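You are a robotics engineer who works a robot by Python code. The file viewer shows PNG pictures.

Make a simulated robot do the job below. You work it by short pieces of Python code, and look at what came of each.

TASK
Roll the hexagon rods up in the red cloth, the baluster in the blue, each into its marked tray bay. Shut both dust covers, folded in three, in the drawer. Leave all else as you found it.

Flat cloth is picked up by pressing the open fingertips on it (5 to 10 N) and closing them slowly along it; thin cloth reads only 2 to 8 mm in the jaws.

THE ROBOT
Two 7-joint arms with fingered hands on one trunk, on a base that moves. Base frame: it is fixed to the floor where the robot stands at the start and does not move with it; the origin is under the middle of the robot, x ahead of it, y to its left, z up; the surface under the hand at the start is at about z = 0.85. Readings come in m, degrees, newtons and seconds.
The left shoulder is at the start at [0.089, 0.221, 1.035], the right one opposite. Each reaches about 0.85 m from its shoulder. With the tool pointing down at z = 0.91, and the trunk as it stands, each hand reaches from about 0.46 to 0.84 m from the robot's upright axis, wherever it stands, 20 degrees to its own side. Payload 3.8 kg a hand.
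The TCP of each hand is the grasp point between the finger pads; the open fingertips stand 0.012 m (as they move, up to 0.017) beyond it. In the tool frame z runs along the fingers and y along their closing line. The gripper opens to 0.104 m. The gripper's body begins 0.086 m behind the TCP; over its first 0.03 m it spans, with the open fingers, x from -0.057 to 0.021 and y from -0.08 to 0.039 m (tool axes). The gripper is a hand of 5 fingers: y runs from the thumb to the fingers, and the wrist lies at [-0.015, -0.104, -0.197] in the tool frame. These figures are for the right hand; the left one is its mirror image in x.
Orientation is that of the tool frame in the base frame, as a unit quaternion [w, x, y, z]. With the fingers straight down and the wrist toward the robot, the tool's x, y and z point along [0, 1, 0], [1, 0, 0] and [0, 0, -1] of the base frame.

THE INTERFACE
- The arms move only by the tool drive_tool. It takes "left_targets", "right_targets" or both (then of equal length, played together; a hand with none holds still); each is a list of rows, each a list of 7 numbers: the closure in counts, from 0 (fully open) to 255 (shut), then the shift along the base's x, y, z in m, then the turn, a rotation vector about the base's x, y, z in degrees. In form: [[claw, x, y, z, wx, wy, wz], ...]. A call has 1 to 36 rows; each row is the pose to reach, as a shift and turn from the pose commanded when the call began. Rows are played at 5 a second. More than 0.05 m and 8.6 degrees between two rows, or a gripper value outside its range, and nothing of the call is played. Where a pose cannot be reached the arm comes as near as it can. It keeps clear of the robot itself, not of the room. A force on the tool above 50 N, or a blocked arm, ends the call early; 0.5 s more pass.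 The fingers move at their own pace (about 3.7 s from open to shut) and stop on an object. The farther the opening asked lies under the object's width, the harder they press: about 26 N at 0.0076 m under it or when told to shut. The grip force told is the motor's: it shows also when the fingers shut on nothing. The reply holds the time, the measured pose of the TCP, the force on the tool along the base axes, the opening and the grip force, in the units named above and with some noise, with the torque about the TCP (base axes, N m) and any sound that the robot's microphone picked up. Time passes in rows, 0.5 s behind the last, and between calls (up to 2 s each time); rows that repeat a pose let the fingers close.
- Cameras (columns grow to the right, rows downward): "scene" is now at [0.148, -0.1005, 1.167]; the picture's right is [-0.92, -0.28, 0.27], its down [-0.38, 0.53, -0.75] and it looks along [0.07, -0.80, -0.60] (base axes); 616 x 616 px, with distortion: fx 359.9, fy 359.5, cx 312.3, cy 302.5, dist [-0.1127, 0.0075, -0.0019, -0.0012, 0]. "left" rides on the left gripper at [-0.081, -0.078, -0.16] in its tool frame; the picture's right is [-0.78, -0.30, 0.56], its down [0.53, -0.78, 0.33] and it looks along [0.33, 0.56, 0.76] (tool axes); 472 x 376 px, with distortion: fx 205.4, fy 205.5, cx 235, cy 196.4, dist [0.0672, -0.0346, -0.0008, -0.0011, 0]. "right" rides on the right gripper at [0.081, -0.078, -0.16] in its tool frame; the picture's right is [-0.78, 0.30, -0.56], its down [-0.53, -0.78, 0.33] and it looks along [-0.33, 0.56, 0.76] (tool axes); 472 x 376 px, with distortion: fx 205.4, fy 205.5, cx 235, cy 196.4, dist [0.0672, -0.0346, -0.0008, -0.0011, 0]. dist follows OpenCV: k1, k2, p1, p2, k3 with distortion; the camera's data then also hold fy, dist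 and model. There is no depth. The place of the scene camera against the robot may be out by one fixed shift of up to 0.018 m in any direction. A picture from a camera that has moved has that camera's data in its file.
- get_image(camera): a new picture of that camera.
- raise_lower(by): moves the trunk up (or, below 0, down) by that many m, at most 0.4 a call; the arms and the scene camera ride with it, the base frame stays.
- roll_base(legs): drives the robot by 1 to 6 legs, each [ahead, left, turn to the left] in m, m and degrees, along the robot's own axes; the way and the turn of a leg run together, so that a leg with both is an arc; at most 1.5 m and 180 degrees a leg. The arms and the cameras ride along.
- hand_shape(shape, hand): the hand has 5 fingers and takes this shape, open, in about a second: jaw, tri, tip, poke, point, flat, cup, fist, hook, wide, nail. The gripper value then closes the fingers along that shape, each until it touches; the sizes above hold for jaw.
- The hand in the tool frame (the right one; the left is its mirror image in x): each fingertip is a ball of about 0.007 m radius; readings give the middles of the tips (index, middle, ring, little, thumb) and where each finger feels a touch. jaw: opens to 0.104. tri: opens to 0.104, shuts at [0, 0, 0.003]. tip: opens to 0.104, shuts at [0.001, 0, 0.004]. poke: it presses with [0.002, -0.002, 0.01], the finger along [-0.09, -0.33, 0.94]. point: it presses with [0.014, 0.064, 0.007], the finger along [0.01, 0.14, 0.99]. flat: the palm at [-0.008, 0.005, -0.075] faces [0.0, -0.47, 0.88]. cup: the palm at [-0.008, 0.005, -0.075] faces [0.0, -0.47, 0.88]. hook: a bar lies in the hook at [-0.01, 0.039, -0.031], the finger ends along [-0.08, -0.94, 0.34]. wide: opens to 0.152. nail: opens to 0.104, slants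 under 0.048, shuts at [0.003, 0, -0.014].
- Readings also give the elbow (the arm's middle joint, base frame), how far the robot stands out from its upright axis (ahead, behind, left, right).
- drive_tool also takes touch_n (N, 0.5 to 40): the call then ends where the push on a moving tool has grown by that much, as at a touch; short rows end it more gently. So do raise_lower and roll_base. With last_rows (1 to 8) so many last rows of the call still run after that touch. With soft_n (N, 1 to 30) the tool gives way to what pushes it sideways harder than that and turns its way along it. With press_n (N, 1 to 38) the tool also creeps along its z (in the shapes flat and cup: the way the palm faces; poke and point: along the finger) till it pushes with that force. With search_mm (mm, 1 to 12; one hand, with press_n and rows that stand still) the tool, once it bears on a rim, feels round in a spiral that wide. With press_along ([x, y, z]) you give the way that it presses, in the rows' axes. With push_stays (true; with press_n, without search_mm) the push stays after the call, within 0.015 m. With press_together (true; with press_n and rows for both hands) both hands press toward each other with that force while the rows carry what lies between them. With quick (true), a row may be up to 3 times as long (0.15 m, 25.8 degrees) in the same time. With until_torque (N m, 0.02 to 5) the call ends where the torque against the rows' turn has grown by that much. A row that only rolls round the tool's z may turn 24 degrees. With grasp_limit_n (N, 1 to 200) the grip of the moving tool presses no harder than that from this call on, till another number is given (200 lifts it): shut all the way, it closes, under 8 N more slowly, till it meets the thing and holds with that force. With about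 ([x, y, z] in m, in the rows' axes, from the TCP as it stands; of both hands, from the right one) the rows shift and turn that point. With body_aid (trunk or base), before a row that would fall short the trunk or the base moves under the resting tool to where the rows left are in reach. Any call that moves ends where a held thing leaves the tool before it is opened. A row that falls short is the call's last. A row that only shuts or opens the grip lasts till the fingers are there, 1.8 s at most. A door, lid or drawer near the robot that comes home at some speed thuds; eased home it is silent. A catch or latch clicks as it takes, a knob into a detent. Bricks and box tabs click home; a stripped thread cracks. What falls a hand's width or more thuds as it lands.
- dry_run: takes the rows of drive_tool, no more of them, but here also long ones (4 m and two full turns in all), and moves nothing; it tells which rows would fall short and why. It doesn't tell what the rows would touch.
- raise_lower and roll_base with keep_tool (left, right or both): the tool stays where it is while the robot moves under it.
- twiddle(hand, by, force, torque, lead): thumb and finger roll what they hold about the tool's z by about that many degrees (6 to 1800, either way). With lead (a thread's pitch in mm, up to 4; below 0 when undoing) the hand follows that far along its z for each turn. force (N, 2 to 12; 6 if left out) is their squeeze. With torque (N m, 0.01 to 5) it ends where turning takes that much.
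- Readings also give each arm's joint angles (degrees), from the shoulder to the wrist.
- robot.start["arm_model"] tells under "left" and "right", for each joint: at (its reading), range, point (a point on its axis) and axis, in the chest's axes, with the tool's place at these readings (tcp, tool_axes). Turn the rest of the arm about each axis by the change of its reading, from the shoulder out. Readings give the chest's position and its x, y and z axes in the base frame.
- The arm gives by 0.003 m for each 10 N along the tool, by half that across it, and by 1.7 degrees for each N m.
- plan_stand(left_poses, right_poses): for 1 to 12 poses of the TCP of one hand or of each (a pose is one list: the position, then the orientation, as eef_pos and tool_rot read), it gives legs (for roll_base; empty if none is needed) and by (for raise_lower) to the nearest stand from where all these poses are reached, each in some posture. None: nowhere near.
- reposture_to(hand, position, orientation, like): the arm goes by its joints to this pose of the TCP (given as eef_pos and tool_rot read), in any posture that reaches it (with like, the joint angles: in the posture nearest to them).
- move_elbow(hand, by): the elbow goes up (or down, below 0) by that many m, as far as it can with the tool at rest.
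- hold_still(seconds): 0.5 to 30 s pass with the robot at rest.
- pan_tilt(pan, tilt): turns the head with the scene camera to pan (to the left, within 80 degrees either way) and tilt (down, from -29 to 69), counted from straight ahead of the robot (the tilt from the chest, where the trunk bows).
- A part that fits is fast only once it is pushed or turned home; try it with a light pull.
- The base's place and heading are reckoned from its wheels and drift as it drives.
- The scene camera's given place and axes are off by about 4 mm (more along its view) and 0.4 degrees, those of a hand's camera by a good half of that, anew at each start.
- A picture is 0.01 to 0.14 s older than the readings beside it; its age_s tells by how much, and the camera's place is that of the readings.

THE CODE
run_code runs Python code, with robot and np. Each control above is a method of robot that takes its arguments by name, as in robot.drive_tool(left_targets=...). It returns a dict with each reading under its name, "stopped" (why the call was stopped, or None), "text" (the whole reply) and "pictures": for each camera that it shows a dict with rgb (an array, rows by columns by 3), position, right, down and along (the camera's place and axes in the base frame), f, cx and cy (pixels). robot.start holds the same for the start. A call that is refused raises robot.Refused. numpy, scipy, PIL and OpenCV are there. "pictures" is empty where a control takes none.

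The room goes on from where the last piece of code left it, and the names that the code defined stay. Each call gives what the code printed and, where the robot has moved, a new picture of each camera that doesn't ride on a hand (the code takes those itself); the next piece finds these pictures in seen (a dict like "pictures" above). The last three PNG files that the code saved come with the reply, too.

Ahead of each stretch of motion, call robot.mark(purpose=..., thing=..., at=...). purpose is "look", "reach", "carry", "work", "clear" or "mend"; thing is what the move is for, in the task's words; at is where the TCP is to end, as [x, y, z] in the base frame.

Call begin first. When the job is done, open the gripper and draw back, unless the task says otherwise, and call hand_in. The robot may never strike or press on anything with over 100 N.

Request:
begin()

```text
The code runs in /workdir/runs/start0.
t: 0.0
left_eef_pos: [0.594, -0.0102, 0.9478]
left_tool_rot: [-0.001, 0.709, 0.705, 0.002]
left_force: [0.0, 0.0, 0.0]
left_wrist_torque: [0.0, 0.0, 0.0]
left_finger_gap: 0.1036
left_grip_force: 0.1
left_shape: jaw
left_fingertips: [[-0.0064, 0.0575, 0.0029], [0.0109, 0.0594, 0.0045], [0.0279, 0.0595, 0.0008], [0.043, 0.0568, -0.019], [0.0002, -0.0589, 0.0021]]
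left_joint angles: [103.0, 19.2, -68.4, 93.7, 52.6, -97.0, 64.4]
left_elbow: [0.374, 0.2912, 1.0311]
right_eef_pos: [0.3508, -0.4837, 0.9244]
right_tool_rot: [0.003, 0.708, 0.707, 0.002]
right_force: [0.0, 0.0, 0.0]
right_wrist_torque: [0.0, 0.0, 0.0]
right_finger_gap: 0.1036
right_grip_force: 0.1
right_shape: jaw
right_fingertips: [[0.0054, 0.0584, 0.0028], [-0.0104, 0.059, 0.0036], [-0.028, 0.0591, 0.0001], [-0.0434, 0.057, -0.0188], [-0.0003, -0.0592, 0.0015]]
right_joint angles: [66.2, 142.9, -57.4, 127.5, -52.6, 39.3, 165.0]
right_elbow: [-0.0681, -0.4169, 1.187]
trunk travel left (down, up): [-0.128, 0.329]
robot x, y, heading: [0.0001, 0.0031, -0.0]
stands out: [0.67, 0.32, 0.36, 0.55]
chest position: [0.0509, 0.0, 1.0463]
chest axes: [[0.9605, 0.0001, -0.2783], [-0.0001, 1.0, 0.0001], [0.2783, -0.0001, 0.9605]]
head pan, tilt: [-73.6, 33.8]
at 0 s; pictures: scene
```

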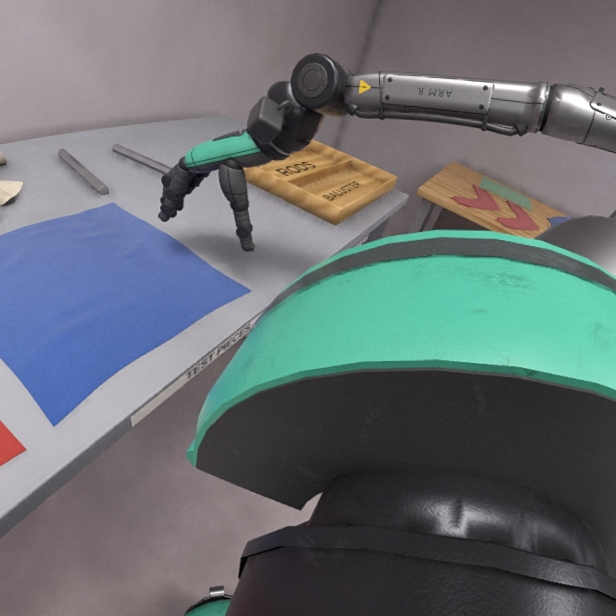

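```python
import numpy as np, cv2, json
from PIL import Image
print(robot.start.keys())
for k,v in robot.start.items():
    if k not in('pictures','text'): print(k, v)
for c in ['left','right','scene']:
    r=robot.get_image(camera=c)
    p=r['pictures'][c]
    print({k:v for k,v in p.items() if k!='rgb'})
    Image.fromarray(p['rgb']).resize((p['rgb'].shape[1]*2,p['rgb'].shape[0]*2),Image.LANCZOS).save(f'{c}0.png')
```

```text
dict_keys(['stopped', 'text', 't', 'left_eef_pos', 'left_tool_rot', 'left_force', 'left_wrist_torque', 'left_finger_gap', 'left_grip_force', 'left_shape', 'left_fingertips', 'left_joint angles', 'left_elbow', 'right_eef_pos', 'right_tool_rot', 'right_force', 'right_wrist_torque', 'right_finger_gap', 'right_grip_force', 'right_shape', 'right_fingertips', 'right_joint angles', 'right_elbow', 'trunk travel left (down, up)', 'robot x, y, heading', 'stands out', 'chest position', 'chest axes', 'head pan, tilt', 'pictures', 'arm_model'])
stopped None
t 0.0
left_eef_pos [0.594, -0.0102, 0.9478]
left_tool_rot [-0.001, 0.709, 0.705, 0.002]
left_force [0.0, 0.0, 0.0]
left_wrist_torque [0.0, 0.0, 0.0]
left_finger_gap 0.1036
left_grip_force 0.1
left_shape jaw
left_fingertips [[-0.0064, 0.0575, 0.0029], [0.0109, 0.0594, 0.0045], [0.0279, 0.0595, 0.0008], [0.043, 0.0568, -0.019], [0.0002, -0.0589, 0.0021]]
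left_joint angles [103.0, 19.2, -68.4, 93.7, 52.6, -97.0, 64.4]
left_elbow [0.374, 0.2912, 1.0311]
right_eef_pos [0.3508, -0.4837, 0.9244]
right_tool_rot [0.003, 0.708, 0.707, 0.002]
right_force [0.0, 0.0, 0.0]
right_wrist_torque [0.0, 0.0, 0.0]
right_finger_gap 0.1036
right_grip_force 0.1
right_shape jaw
right_fingertips [[0.0054, 0.0584, 0.0028], [-0.0104, 0.059, 0.0036], [-0.028, 0.0591, 0.0001], [-0.0434, 0.057, -0.0188], [-0.0003, -0.0592, 0.0015]]
right_joint angles [66.2, 142.9, -57.4, 127.5, -52.6, 39.3, 165.0]
right_elbow [-0.0681, -0.4169, 1.187]
trunk travel left (down, up) [-0.128, 0.329]
robot x, y, heading [0.0001, 0.0031, -0.0]
stands out [0.67, 0.32, 0.36, 0.55]
chest position [0.0509, 0.0, 1.0463]
chest axes [[0.9605, 0.0001, -0.2783], [-0.0001, 1.0, 0.0001], [0.2783, -0.0001, 0.9605]]
head pan, tilt [-73.6, 33.8]
arm_model {'left': {'at': [102.99, 19.17, -68.45, 93.68, 52.56, -97.01, 64.43], 'range': [[-66.0, 170.0], [-23.0, 147.0], [-147.0, 147.0], [2.0, 144.0], [-164.0, 164.0], [-115.0, 115.0], [-172.0, 172.0]], 'point': [[0.0397, 0.1522, 0.0002], [0.0397, 0.2212, 0.0002], [0.1203, 0.25, 0.0188], [0.3148, 0.2911, 0.0749], [0.3587, 0.2049, 0.1252], [0.3933, 0.0047, 0.2171], [0.4374, 0.0047, 0.1842]], 'axis': [[0.0, -1.0, 0.0001], [-0.2251, 0.0001, 0.9743], [-0.9203, -0.3284, -0.2125], [0.3269, -0.347, -0.8791], [-0.1554, 0.8977, -0.4122], [-0.5415, -0.4264, -0.7245], [-0.8011, 0.0002, 0.5986]], 'slides': [False, False, False, False, False, False, False], 'tcp': [0.5487, -0.0101, 0.0569], 'tool_axes': [[0.0036, 1.0, 0.0046], [0.9601, -0.0048, 0.2795], [0.2795, 0.0034, -0.9601]]}, 'right': {'at': [66.22, 142.89, -57.42, 127.46, -52.59, 39.33, 165.03], 'range': [[-66.0, 170.0], [-23.0, 147.0], [-147.0, 147.0], [2.0, 144.0], [-164.0, 164.0], [-115.0, 115.0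], [-172.0, 172.0]], 'point': [[0.0397, -0.152, 0.0002], [0.0397, -0.221, 0.0002], [-0.0243, -0.2739, 0.0284], [-0.1533, -0.417, 0.1026], [-0.0547, -0.4608, 0.1188], [0.165, -0.4979, 0.1262], [0.2093, -0.4981, 0.0935]], 'axis': [[0.0, -1.0, 0.0001], [-0.403, -0.0001, -0.9152], [-0.7299, -0.6033, 0.3215], [0.0423, 0.4296, 0.9021], [0.9855, -0.1665, 0.0331], [0.1563, 0.966, 0.2061], [0.8043, -0.0034, -0.5942]], 'slides': [False, False, False, False, False, False, False], 'tcp': [0.3214, -0.4836, -0.0332], 'tool_axes': [[0.0029, 1.0, -0.0017], [0.9586, -0.0024, 0.2848], [0.2848, -0.0024, -0.9586]]}}
{'position': array([ 0.5153, -0.0911,  1.1078]), 'right': array([-0.2979, -0.7732, -0.5597]), 'down': array([-0.775 ,  0.5383, -0.3312]), 'along': array([ 0.5574,  0.3351, -0.7596]), 'f': 205.4, 'cx': 235.0, 'cy': 196.4, 'fy': 205.5, 'dist': array([ 0.0672, -0.0346, -0.0008, -0.0011,  0.    ]), 'model': 'radial', 'age_s': 0.128}
{'position': array([ 0.2708, -0.4015,  1.0838]), 'right': array([ 0.2921, -0.7751,  0.5603]), 'down': array([-0.775 , -0.5351, -0.3363]), 'along': array([ 0.5604, -0.336 , -0.757 ]), 'f': 205.4, 'cx': 235.0, 'cy': 196.4, 'fy': 205.5, 'dist': array([ 0.0672, -0.0346, -0.0008, -0.0011,  0.    ]), 'model': 'radial', 'age_s': 0.128}
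{'position': array([ 0.148 , -0.1005,  1.167 ]), 'right': array([-0.9213, -0.2829,  0.2669]), 'down': array([-0.3823,  0.533 , -0.7548]), 'along': array([ 0.0712, -0.7975, -0.5992]), 'f': 359.9, 'cx': 312.3, 'cy': 302.5, 'fy': 359.5, 'dist': array([-0.1127,  0.0075, -0.0019, -0.0012,  0.    ]), 'model': 'radial', 'age_s': 0.12}
at 0 s; pictures: left0.png, right0.png, scene0.png
```

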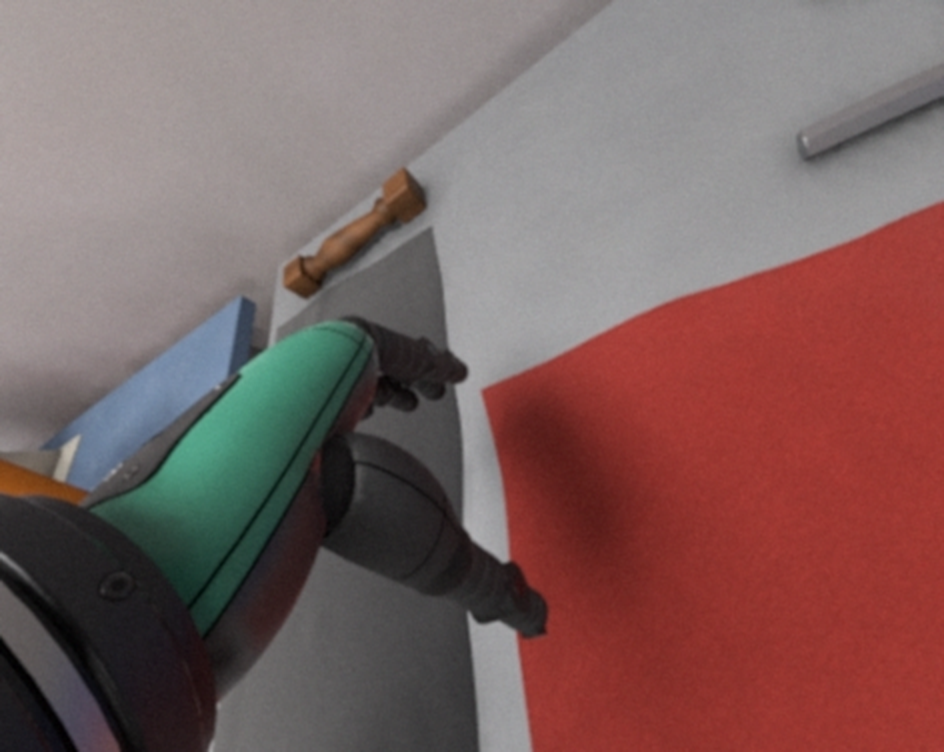

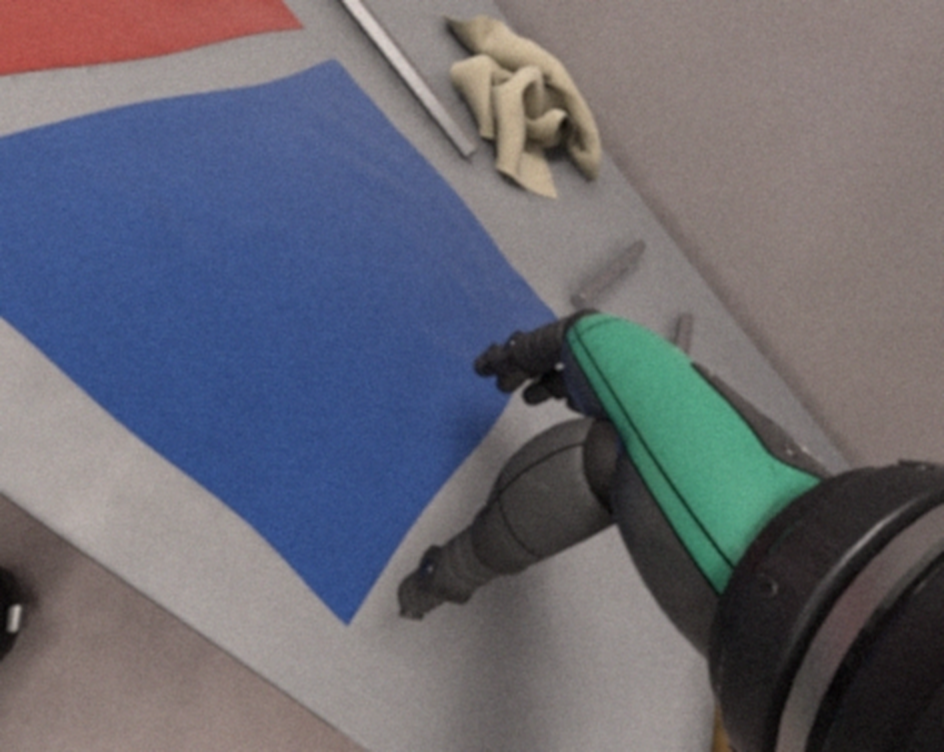

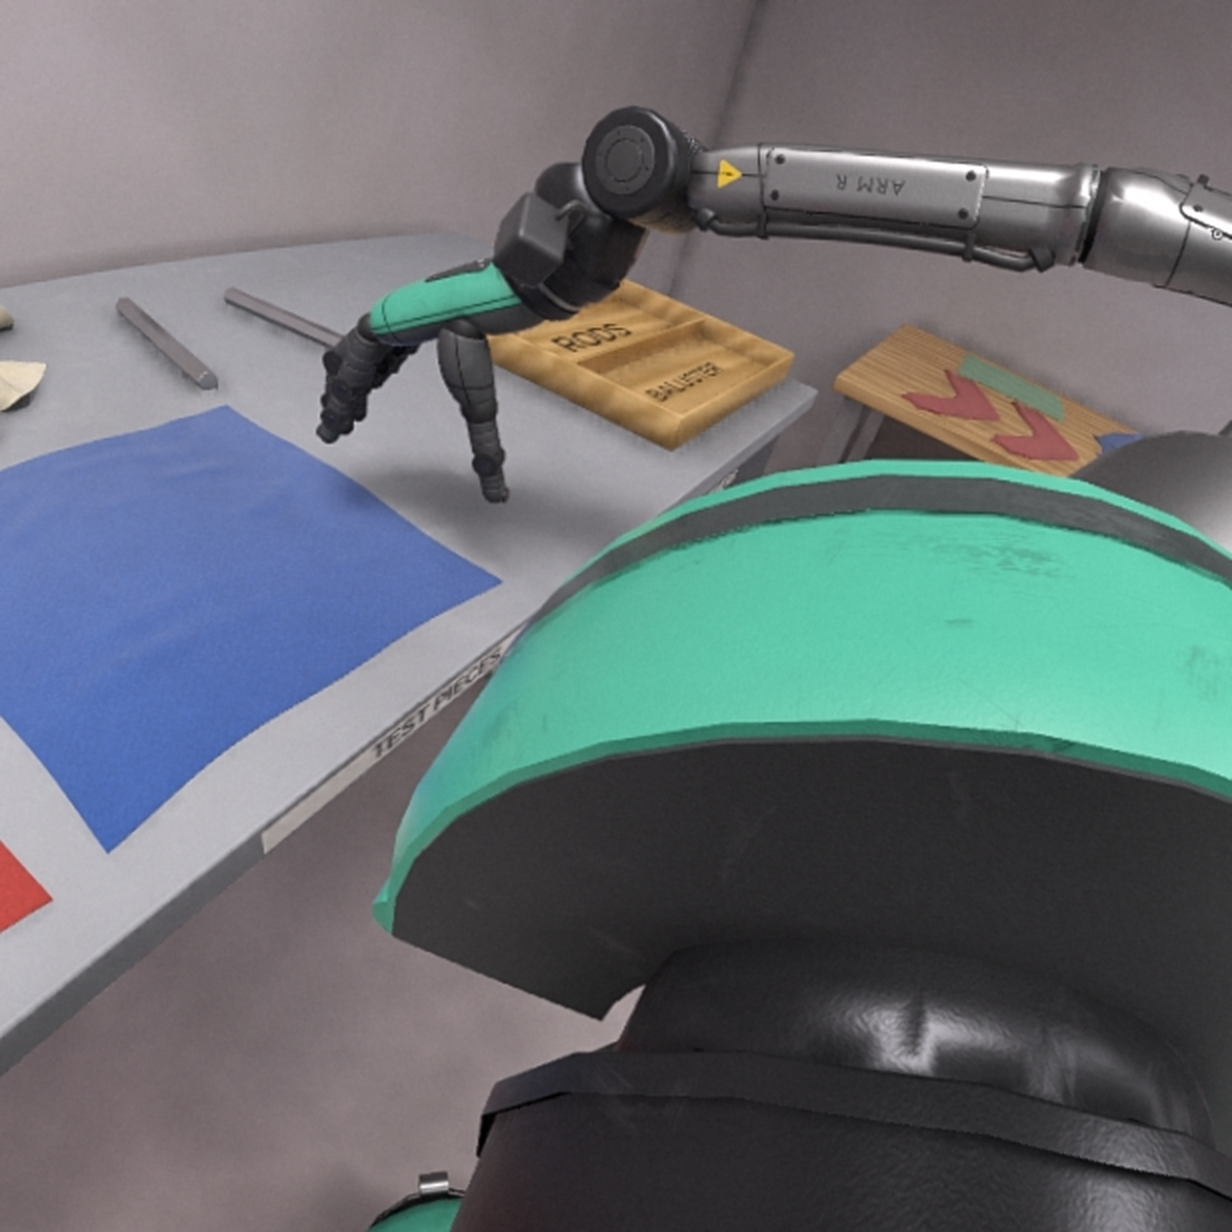

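```python
import pickle,os
PICS={}
def snap(c,name=None,scale=2,save=True):
    r=robot.get_image(camera=c); p=r['pictures'][c]
    if name:
        PICS[name]=p
        if save: Image.fromarray(p['rgb']).resize((int(p['rgb'].shape[1]*scale),int(p['rgb'].shape[0]*scale)),Image.LANCZOS).save(f'{name}.png')
    return p
PICS['s0']=snap('scene'); PICS['l0']=snap('left'); PICS['r0']=snap('right')
robot.mark(purpose='look',thing='the table and what lies on it',at=[0.594,-0.01,0.948])
r=robot.pan_tilt(pan=-20,tilt=30)
p=snap('scene','s1'); print({k:v for k,v in p.items() if k!='rgb'})
r=robot.pan_tilt(pan=35,tilt=30)
p=snap('scene','s2'); print({k:v for k,v in p.items() if k!='rgb'})
print(r['text'])
```

```text
{'position': array([ 0.2182, -0.0367,  1.1539]), 'right': array([-0.3284, -0.9397,  0.0951]), 'down': array([-0.6918,  0.1708, -0.7015]), 'along': array([ 0.643 , -0.2962, -0.7062]), 'f': 359.9, 'cx': 312.3, 'cy': 302.5, 'fy': 359.5, 'dist': array([-0.1127,  0.0075, -0.0019, -0.0012,  0.    ]), 'model': 'radial', 'age_s': 0.11}
{'position': array([0.2059, 0.0613, 1.1575]), 'right': array([ 0.5501, -0.8197, -0.1595]), 'down': array([-0.6342, -0.2858, -0.7184]), 'along': array([ 0.5433,  0.4963, -0.6771]), 'f': 359.9, 'cx': 312.3, 'cy': 302.5, 'fy': 359.5, 'dist': array([-0.1127,  0.0075, -0.0019, -0.0012,  0.    ]), 'model': 'radial', 'age_s': 0.119}
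t: 3.3
left_eef_pos: [0.594, -0.0102, 0.9478]
left_tool_rot: [-0.001, 0.709, 0.705, 0.002]
left_force: [0.0, 0.1, 0.2]
left_wrist_torque: [-0.01, 0.0, -0.01]
left_finger_gap: 0.1036
left_grip_force: 0.0
left_shape: jaw
left_fingertips: [[-0.0064, 0.0575, 0.0029], [0.0109, 0.0594, 0.0045], [0.0279, 0.0595, 0.0008], [0.043, 0.0568, -0.019], [0.0002, -0.0589, 0.0021]]
left_joint angles: [103.0, 19.2, -68.4, 93.7, 52.6, -97.0, 64.4]
left_elbow: [0.374, 0.2912, 1.0311]
right_eef_pos: [0.3508, -0.4838, 0.9244]
right_tool_rot: [0.003, 0.708, 0.707, 0.002]
right_force: [-0.1, -0.1, 0.1]
right_wrist_torque: [0.01, 0.0, 0.01]
right_finger_gap: 0.1036
right_grip_force: 0.1
right_shape: jaw
right_fingertips: [[0.0054, 0.0584, 0.0028], [-0.0104, 0.059, 0.0036], [-0.028, 0.0591, 0.0001], [-0.0434, 0.057, -0.0188], [-0.0003, -0.0592, 0.0015]]
right_joint angles: [66.2, 142.9, -57.4, 127.5, -52.6, 39.3, 165.0]
right_elbow: [-0.0681, -0.4169, 1.187]
trunk travel left (down, up): [-0.128, 0.329]
robot x, y, heading: [0.0001, 0.0031, -0.0]
stands out: [0.67, 0.32, 0.36, 0.55]
chest position: [0.0509, 0.0, 1.0463]
chest axes: [[0.9605, 0.0001, -0.2783], [-0.0001, 1.0, 0.0001], [0.2783, -0.0001, 0.9605]]
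head pan, tilt: [34.9, 29.9]
at 3 s; pictures: scene, s1.png, s2.png
```

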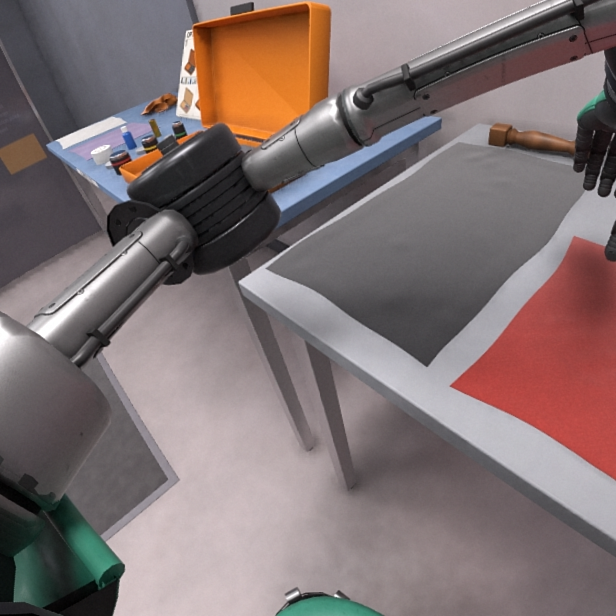

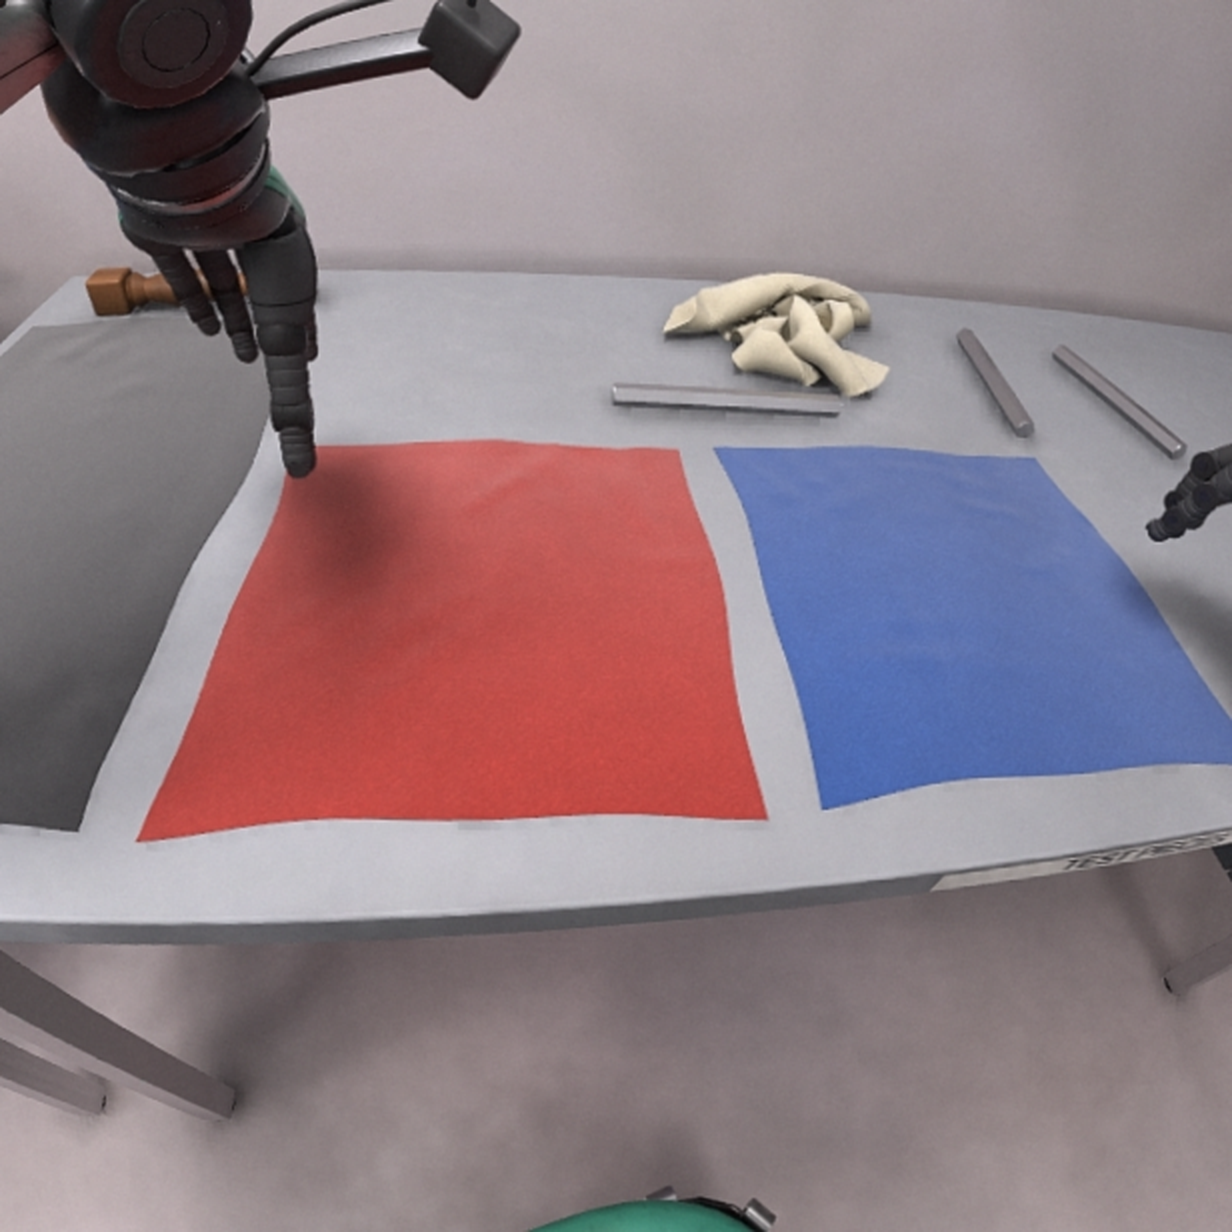

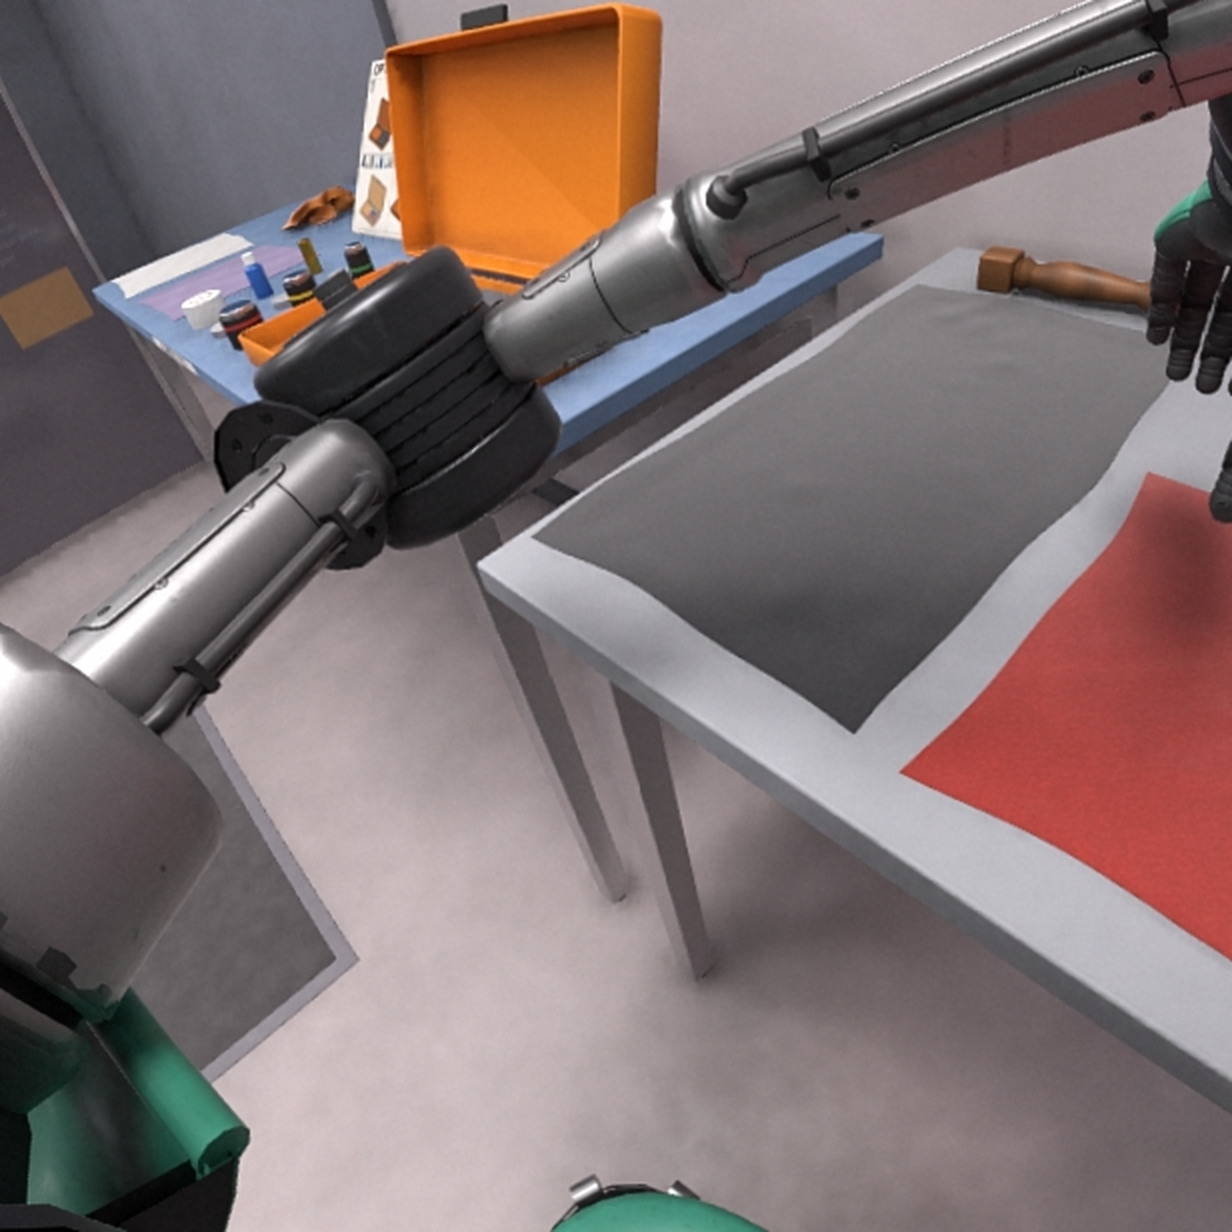

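```python
from scipy.spatial.transform import Rotation as Rot
def Kof(p): return np.array([[p['f'],0,p['cx']],[0,p['fy'],p['cy']],[0,0,1.]])
def Rof(p): return np.array([p['right'],p['down'],p['along']])
def proj(p,P):
    P=np.atleast_2d(np.array(P,float))
    c=(P-p['position'])@Rof(p).T
    x=c[:,0]/c[:,2]; y=c[:,1]/c[:,2]
    k1,k2,p1,p2,k3=p['dist']
    r2=x*x+y*y; d=1+k1*r2+k2*r2*r2+k3*r2**3
    xd=x*d+2*p1*x*y+p2*(r2+2*x*x); yd=y*d+p1*(r2+2*y*y)+2*p2*x*y
    uv=np.stack([p['f']*xd+p['cx'],p['fy']*yd+p['cy']],1)
    bad=(c[:,2]<0.01)|(r2>2.6)
    uv[bad]=-1e4
    return uv
def ray(p,u,v):
    n=cv2.undistortPointsIter(np.array([[[u,v]]],float),Kof(p),np.array(p['dist'],float),None,None,(3,100,1e-9))[0,0]
    d=Rof(p).T@np.array([n[0],n[1],1]); return d/np.linalg.norm(d)
def hit(p,u,v,z=0.85):
    d=ray(p,u,v); t=(z-p['position'][2])/d[2]; return p['position']+t*d
def tri(obs):
    A=np.zeros((3,3));b=np.zeros(3)
    for p,u,v in obs:
        d=ray(p,u,v);M=np.eye(3)-np.outer(d,d);A+=M;b+=M@p['position']
    X=np.linalg.solve(A,b)
    return X,[float(np.linalg.norm(np.cross(ray(p,u,v),X-p['position']))) for p,u,v in obs]
def h2(name,u,v,z=0.85,s=2): return hit(PICS[name],(u+0.5)/s-0.5,(v+0.5)/s-0.5,z)
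def o2(name,u,v,s=2): return (PICS[name],(u+0.5)/s-0.5,(v+0.5)/s-0.5)
np.set_printoptions(precision=4,suppress=True,linewidth=160)
print('red NL',tri([o2('s1',136,841),o2('s2',900,772)]))
print('grey NR',tri([o2('s1',79,831),o2('s2',855,733)]))
print('red NR',tri([o2('s1',768,820),o2('s0',52,900)]))
print('blue NL',tri([o2('s1',822,809),o2('s0',108,853)]))
print('blue FR',tri([o2('s1',1036,458),o2('s0',226,405)]))
print('blue FL',tri([o2('s1',714,448),o2('r0',332,59)]))
print('red FR',tri([o2('s1',679,450),o2('r0',303,28)]))
print('blue NR',tri([o2('s0',501,581),o2('r0',348,625)]))
print('red FL',tri([o2('s2',1148,473),o2('l0',482,390)]))
for n,a in dict(redNL=('s1',136,841),redNR=('s1',768,820),redFR=('s1',679,450),redFL=('s2',1148,473),blueNL=('s1',822,809),blueFL=('s1',714,448),blueFR=('s1',1036,458),blueNR=('s0',501,581),gNR=('s2',855,733),gNL=('s2',533,538),gFL=('s2',917,285),gFR=('l0',432,227),tNL=('s2',479,563),tFL=('s2',955,249),tNR=('s0',816,389),tFR=('s0',455,232)).items():
    print(n,h2(*a))
```

```text
red NL (array([0.4086, 0.097 , 0.8512]), [0.0015098164725294708, 0.0015098164725293752])
grey NR (array([0.4216, 0.1248, 0.8491]), [0.0020776799722525517, 0.002077679972252456])
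red NR (array([ 0.3409, -0.1824,  0.8495]), [0.0014845888637074482, 0.0014845888637074578])
blue NL (array([ 0.3387, -0.212 ,  0.8477]), [0.0016652039149665785, 0.0016652039149664761])
blue FR (array([ 0.5627, -0.5565,  0.861 ]), [0.0029439718213444726, 0.002943971821344382])
blue FL (array([ 0.6366, -0.2867,  0.8544]), [0.0001556667664246093, 0.00015566676642464434])
red FR (array([ 0.6408, -0.2588,  0.8539]), [0.00043961628528628417, 0.0004396162852863531])
blue NR (array([ 0.2763, -0.4886,  0.8515]), [0.004789153216862988, 0.004789153216863097])
red FL (array([0.7028, 0.0163, 0.8539]), [0.006173275877785209, 0.0061732758777852895])
redNL [0.4076 0.097  0.85  ]
redNR [ 0.342  -0.1833  0.85  ]
redFR [ 0.6455 -0.2614  0.85  ]
redFL [0.7177 0.0197 0.85  ]
blueNL [ 0.3392 -0.2121  0.85  ]
blueFL [ 0.6431 -0.2905  0.85  ]
blueFR [ 0.5802 -0.5815  0.85  ]
blueNR [ 0.2726 -0.4928  0.85  ]
gNR [0.4235 0.1251 0.85  ]
gNL [0.4838 0.3892 0.85  ]
gFL [1.0079 0.272  0.85  ]
gFR [ 0.9163 -0.0054  0.85  ]
tNL [0.4454 0.4088 0.85  ]
tFL [1.134  0.2628 0.85  ]
tNR [ 0.0829 -1.212   0.85  ]
tFR [ 0.7643 -1.346   0.85  ]
at 3 s; pictures: none, as the robot has not moved
```

```python
TH=np.radians(-12.8)
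def T2B(u,v): return np.array([u*np.cos(TH)-v*np.sin(TH),u*np.sin(TH)+v*np.cos(TH)])
def B2T(P): return np.array([P[0]*np.cos(TH)+P[1]*np.sin(TH),-P[0]*np.sin(TH)+P[1]*np.cos(TH)])
def ortho(p,u0,u1,v0,v1,z=0.85,res=0.001,grid=0.05,name=None,marks=()):
    H=int(round((u1-u0)/res));W=int(round((v1-v0)/res))
    U,V=np.meshgrid(u1-np.arange(H)*res,v1-np.arange(W)*res,indexing='ij')
    XY=T2B(U.ravel(),V.ravel())
    uv=proj(p,np.stack([XY[0],XY[1],np.full(H*W,z)],1)).astype(np.float32)
    im=cv2.remap(np.ascontiguousarray(p['rgb']),uv[:,0].reshape(H,W),uv[:,1].reshape(H,W),cv2.INTER_CUBIC)
    if grid:
        ov=im.copy()
        for u in np.arange(np.ceil(u0/grid)*grid,u1,grid):
            y=int(round((u1-u)/res)); cv2.line(ov,(0,y),(W,y),(255,255,0),1)
        for v in np.arange(np.ceil(v0/grid)*grid,v1,grid):
            x=int(round((v1-v)/res)); cv2.line(ov,(x,0),(x,H),(255,255,0),1)
        im=cv2.addWeighted(im,0.75,ov,0.25,0)
        for u in np.arange(np.ceil(u0/grid)*grid,u1,grid):
            y=int(round((u1-u)/res)); cv2.putText(im,f'{u:.2f}',(2,y-2),0,0.4,(0,255,0),1)
        for v in np.arange(np.ceil(v0/grid)*grid,v1,grid):
            x=int(round((v1-v)/res)); cv2.putText(im,f'{v:.2f}',(x+2,12),0,0.4,(0,255,0),1)
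    for (u,v) in marks:
        cv2.drawMarker(im,(int(round((v1-v)/res)),int(round((u1-u)/res))),(255,0,255),0,10,1)
    if name: Image.fromarray(im).save(name+'.png')
    return im
ortho(PICS['s1'],0.3,1.1,-0.75,0.55,name='o1')
ortho(PICS['s0'],0.3,1.1,-1.3,-0.05,name='o0')
ortho(PICS['s2'],0.3,1.1,-0.1,0.6,name='o2')
```

```text
at 3 s; pictures: o1.png, o0.png, o2.png
```

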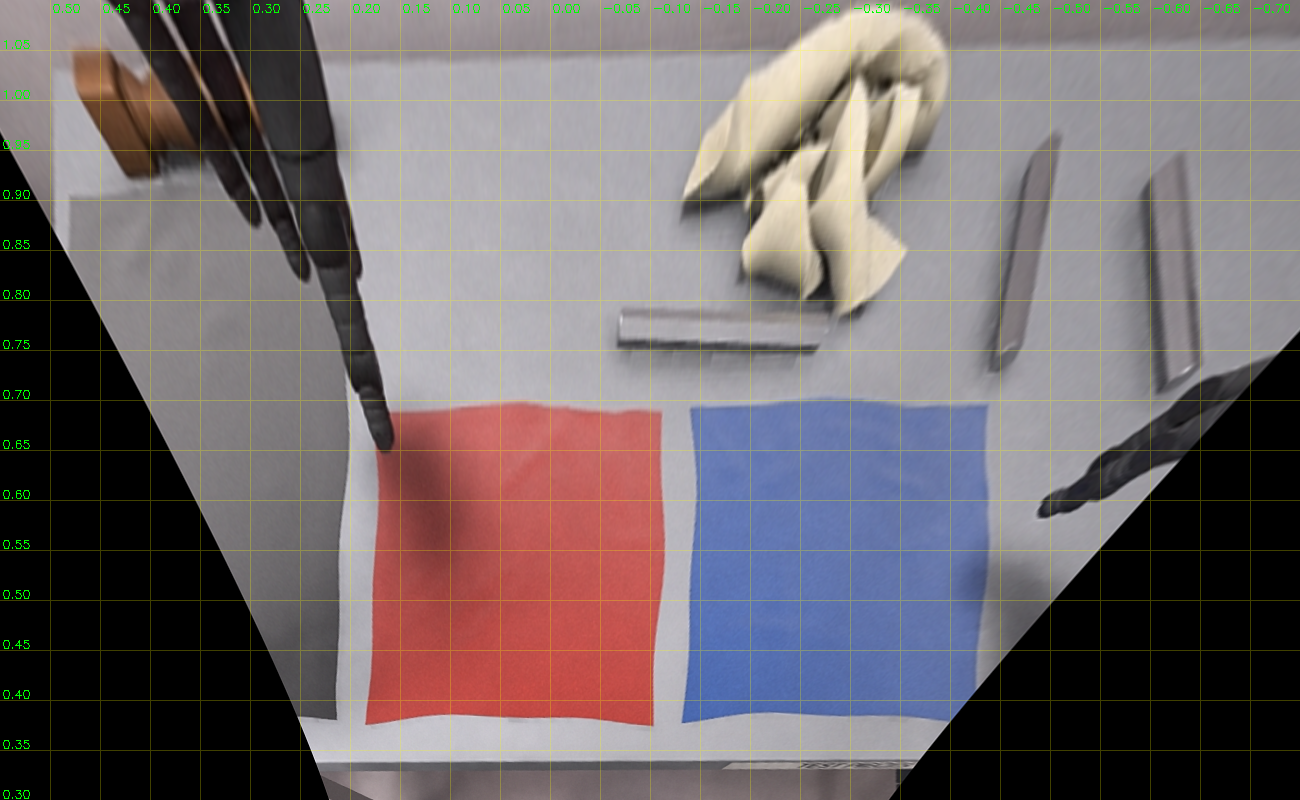

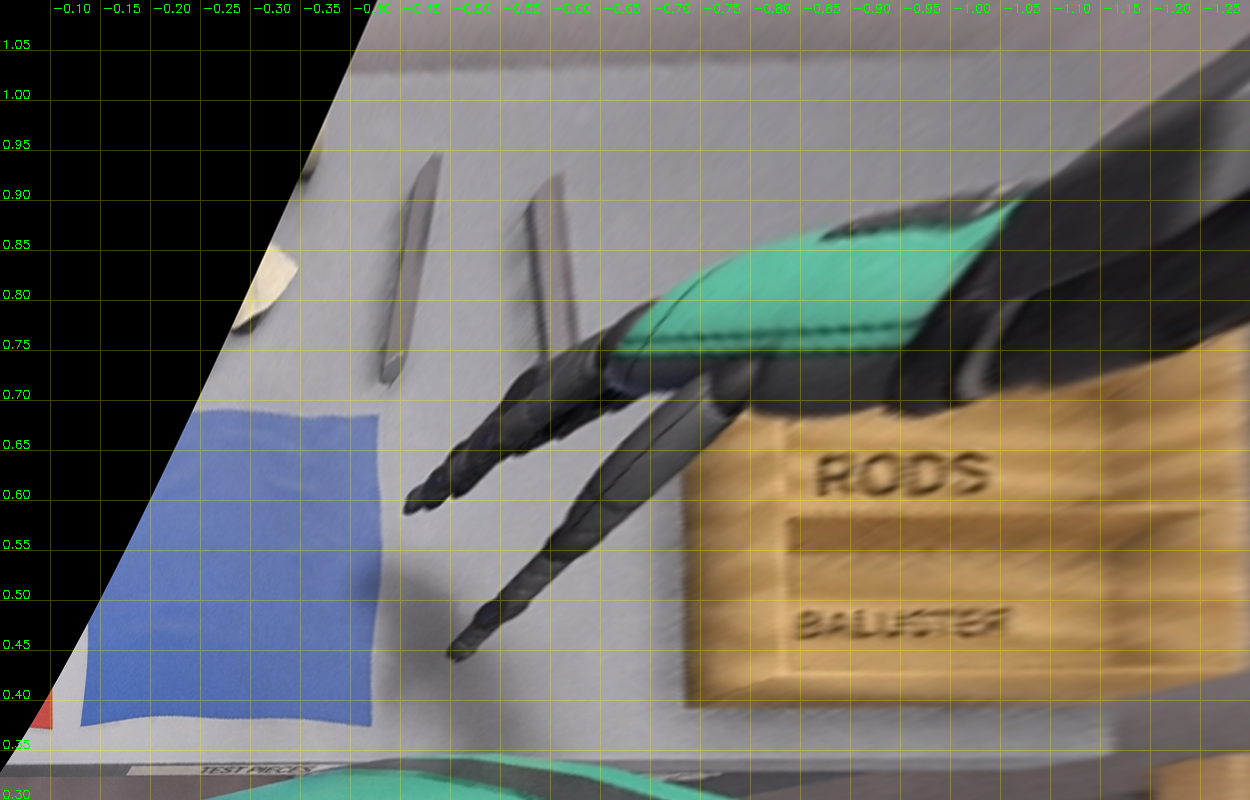

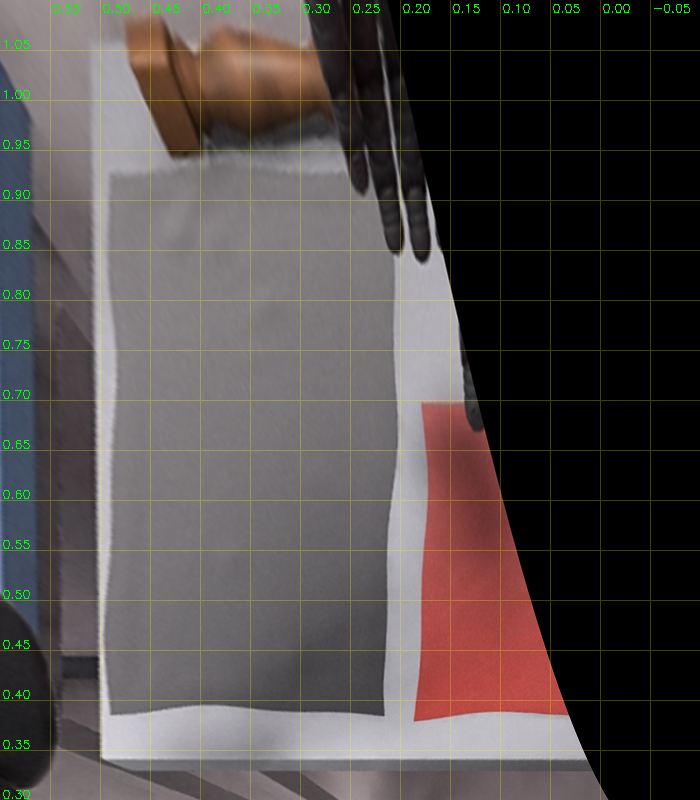

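```python
def crop(name,x0,y0,x1,y1,sc=4,out=None):
    p=PICS[name] if isinstance(name,str) else name
    im=Image.fromarray(p['rgb']).crop((x0,y0,x1,y1)).resize((int((x1-x0)*sc),int((y1-y0)*sc)),Image.BICUBIC)
    if out: im.save(out+'.png')
    return im
crop('s1',295,120,610,240,4,'c1')
crop('s0',40,100,430,260,3.3,'c2')
crop('r0',160,0,370,190,5,'c3')
print(hit(PICS['s1'],320,602,0.3),hit(PICS['s1'],320,602,0.2),hit(PICS['s1'],320,602,0.5))
print(B2T(h2('s1',228,1120,0)),B2T(h2('s2',700,980,0)),B2T(h2('s1',1168,992,0)),B2T(h2('s2',620,902,0)))
r=robot.dry_run(right_targets=[[0,0.1,0,0,0,0,0]])
print(r['text'])
```

```text
[ 0.2167 -0.1392  0.3   ] [ 0.2165 -0.1512  0.2   ] [ 0.217  -0.1152  0.5   ]
[0.3836 0.4254] [0.3982 0.4306] [ 0.3949 -1.0682] [0.4008 0.6165]
every row is in reach
right fingertips at the last pose, as now bent (base frame): [[0.508, -0.478, 0.922], [0.509, -0.495, 0.921], [0.509, -0.512, 0.925], [0.507, -0.527, 0.944], [0.391, -0.484, 0.922]]
at 3 s; pictures: scene, c1.png, c2.png, c3.png
```

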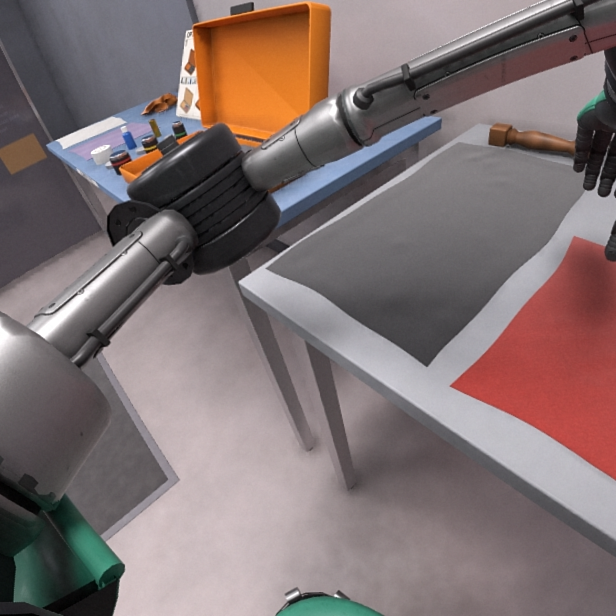

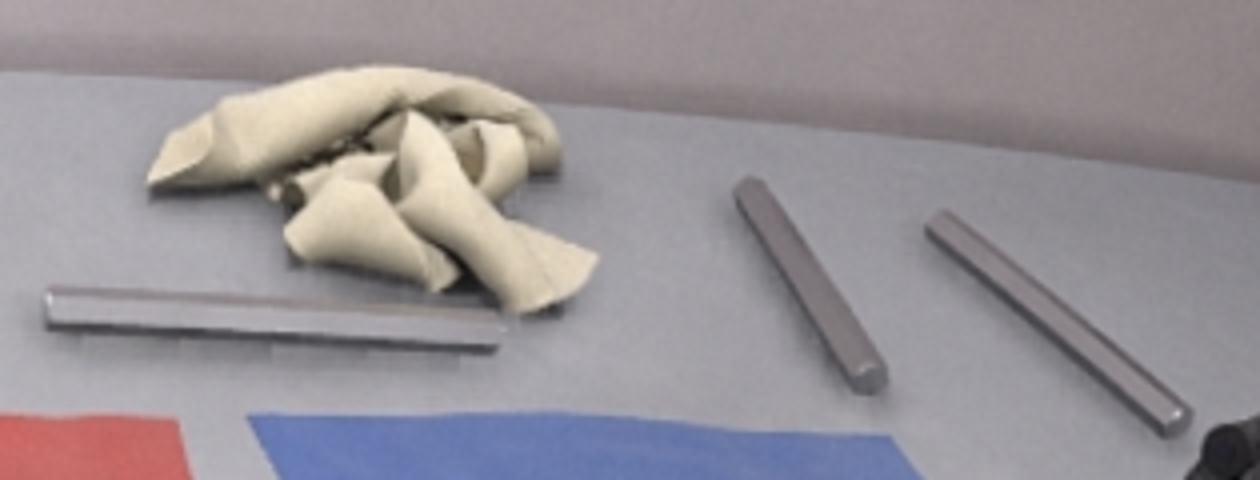

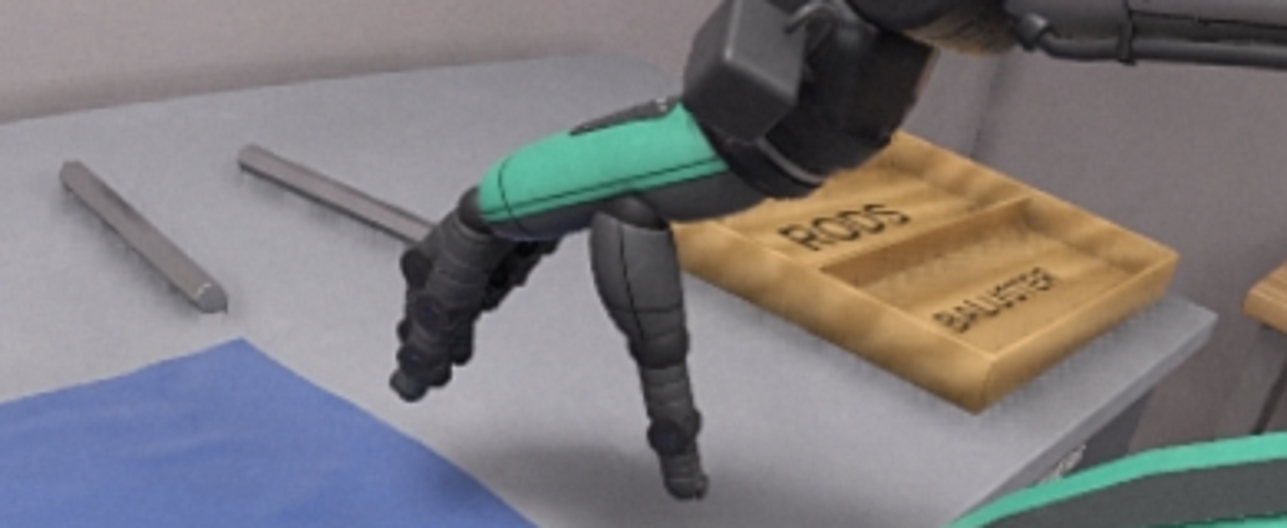

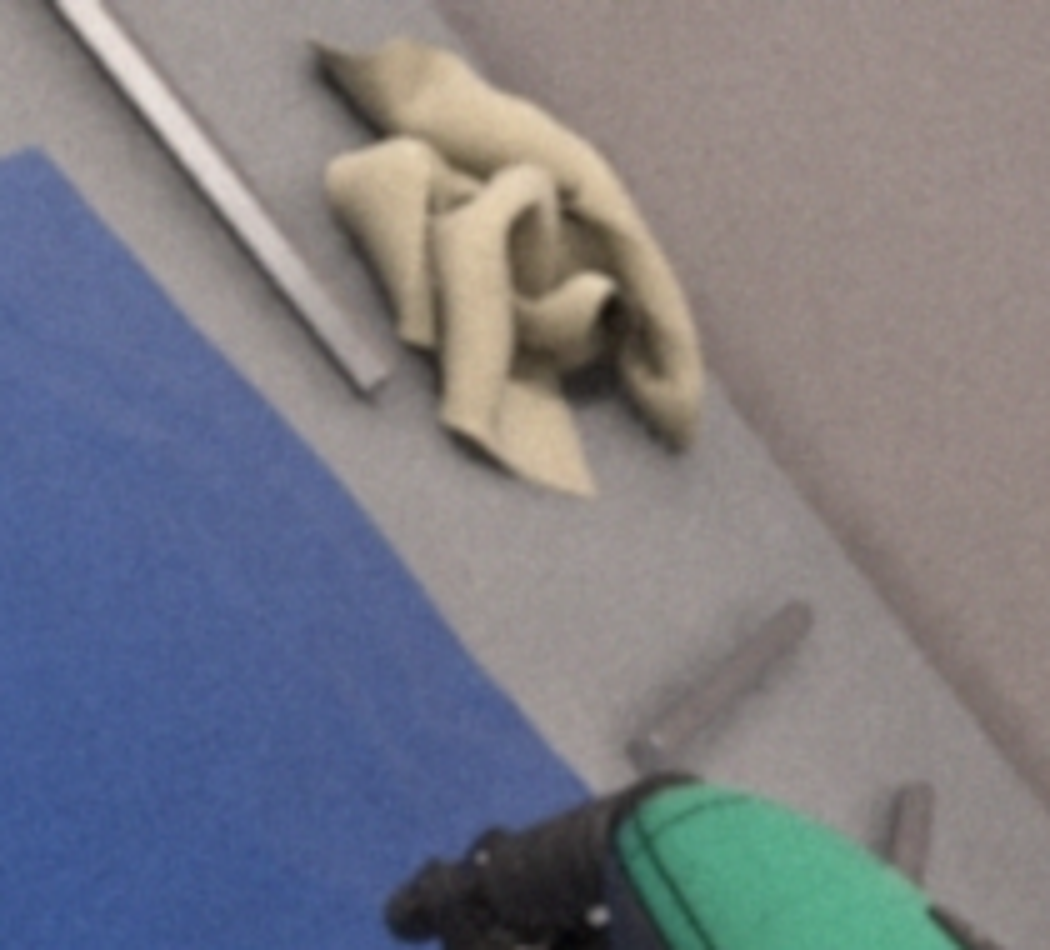

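```python
from scipy.optimize import least_squares
AM=robot.start['arm_model']
def quat2R(q): return Rot.from_quat([q[1],q[2],q[3],q[0]]).as_matrix()
def R2quat(R): x,y,z,w=Rot.from_matrix(R).as_quat(); return [w,x,y,z]
def rv(a): return Rot.from_rotvec(np.radians(np.array(a,float))).as_matrix()
def rod(ax,th):
    x,y,z=ax; K=np.array([[0,-z,y],[z,0,-x],[-y,x,0]]); return np.eye(3)+np.sin(th)*K+(1-np.cos(th))*K@K
def fk_chest(hand,q):
    m=AM[hand]; R=np.eye(3); t=np.zeros(3); pts=[]
    for i in range(7):
        ax=np.array(m['axis'][i]);ax=ax/np.linalg.norm(ax); p=np.array(m['point'][i])
        pts.append(R@p+t)
        Ri=rod(ax,np.radians(q[i]-m['at'][i])); ti=p-Ri@p
        t=R@ti+t; R=R@Ri
    return R@np.array(m['tcp'])+t, R@np.array(m['tool_axes']).T, np.array(pts)
def chest(r): return np.array(r['chest position']),np.array(r['chest axes']).T
def fk(hand,q,ch):
    p,R,pts=fk_chest(hand,q); return ch[1]@p+ch[0],ch[1]@R,pts@ch[1].T+ch[0]
def ik(hand,P,Rt,ch,q0,w=2e-5,margin=2):
    lo,hi=np.array(AM[hand]['range']).T
    q0=np.clip(np.array(q0,float),lo+margin+.01,hi-margin-.01)
    def f(q):
        p,R,_=fk(hand,q,ch)
        return np.concatenate([p-P,0.2*Rot.from_matrix(R@Rt.T).as_rotvec(),w*(q-q0)])
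    s=least_squares(f,q0,bounds=(lo+margin,hi-margin),x_scale=50,max_nfev=60)
    return s.x,np.linalg.norm(s.fun[:6])
S=robot.start
for h in ['left','right']:
    p,R,pts=fk(h,S[h+'_joint angles'],chest(S)); print(p,S[h+'_eef_pos'],R2quat(R)); print(pts)
RD=np.array([[0,1,0],[1,0,0],[0,0,-1.]]).T
def TP(u,v,z): return np.array([*T2B(u,v),z])
def TR(yaw=0,pitch=0,roll=0):
    # pitch>0: wrist comes forward over the top (about the hand's own left axis); yaw about z from the table's ahead
    return rv([0,0,np.degrees(TH)+yaw])@rv([0,pitch,0])@rv([roll,0,0])@RD
print(robot.plan_stand(left_poses=[[*TP(0.82,-0.465,0.86),*R2quat(TR(-100))]],right_poses=[[*TP(0.805,-0.61,0.86),*R2quat(TR(95))]]))
print(robot.plan_stand(left_poses=[[*TP(0.39,0.12,0.86),*R2quat(TR(0))],[*TP(0.68,0.12,0.86),*R2quat(TR(0))]],right_poses=[[*TP(0.39,-0.05,0.86),*R2quat(TR(0))],[*TP(0.68,-0.05,0.86),*R2quat(TR(0))]]))
```

```text
[ 0.5937 -0.01    0.9486] [0.594, -0.0102, 0.9478] [np.float64(-0.0005156286414373473), np.float64(0.7089427970033005), np.float64(0.7052643418221088), np.float64(0.001432779979168325)]
[[0.0891 0.1522 1.0355]
 [0.0891 0.2212 1.0355]
 [0.1716 0.2501 1.0309]
 [0.374  0.2913 1.0307]
 [0.4302 0.2051 1.0669]
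 [0.489  0.005  1.1457]
 [0.5223 0.0049 1.1019]]
[ 0.3505 -0.4834  0.9249] [0.3508, -0.4837, 0.9244] [np.float64(0.003475299427074298), np.float64(0.7075439942168171), np.float64(0.7066594807123711), np.float64(0.0013404704125846456)]
[[ 0.0891 -0.152   1.0354]
 [ 0.0891 -0.221   1.0354]
 [ 0.0355 -0.2739  1.0803]
 [-0.0677 -0.417   1.1876]
 [ 0.0315 -0.4607  1.1756]
 [ 0.2446 -0.4977  1.1215]
 [ 0.2781 -0.4979  1.0778]]
{'stopped': None, 'text': 'legs: None\nby: None', 'legs': None, 'by': None, 'pictures': {}}
{'stopped': None, 'text': 'legs: [[0.15, 0.0, 0.0], [0.0, 0.0, -15.0]]\nby: 0.2', 'legs': [[0.15, 0.0, 0.0], [0.0, 0.0, -15.0]], 'by': 0.2, 'pictures': {}}
at 3 s; pictures: scene
```

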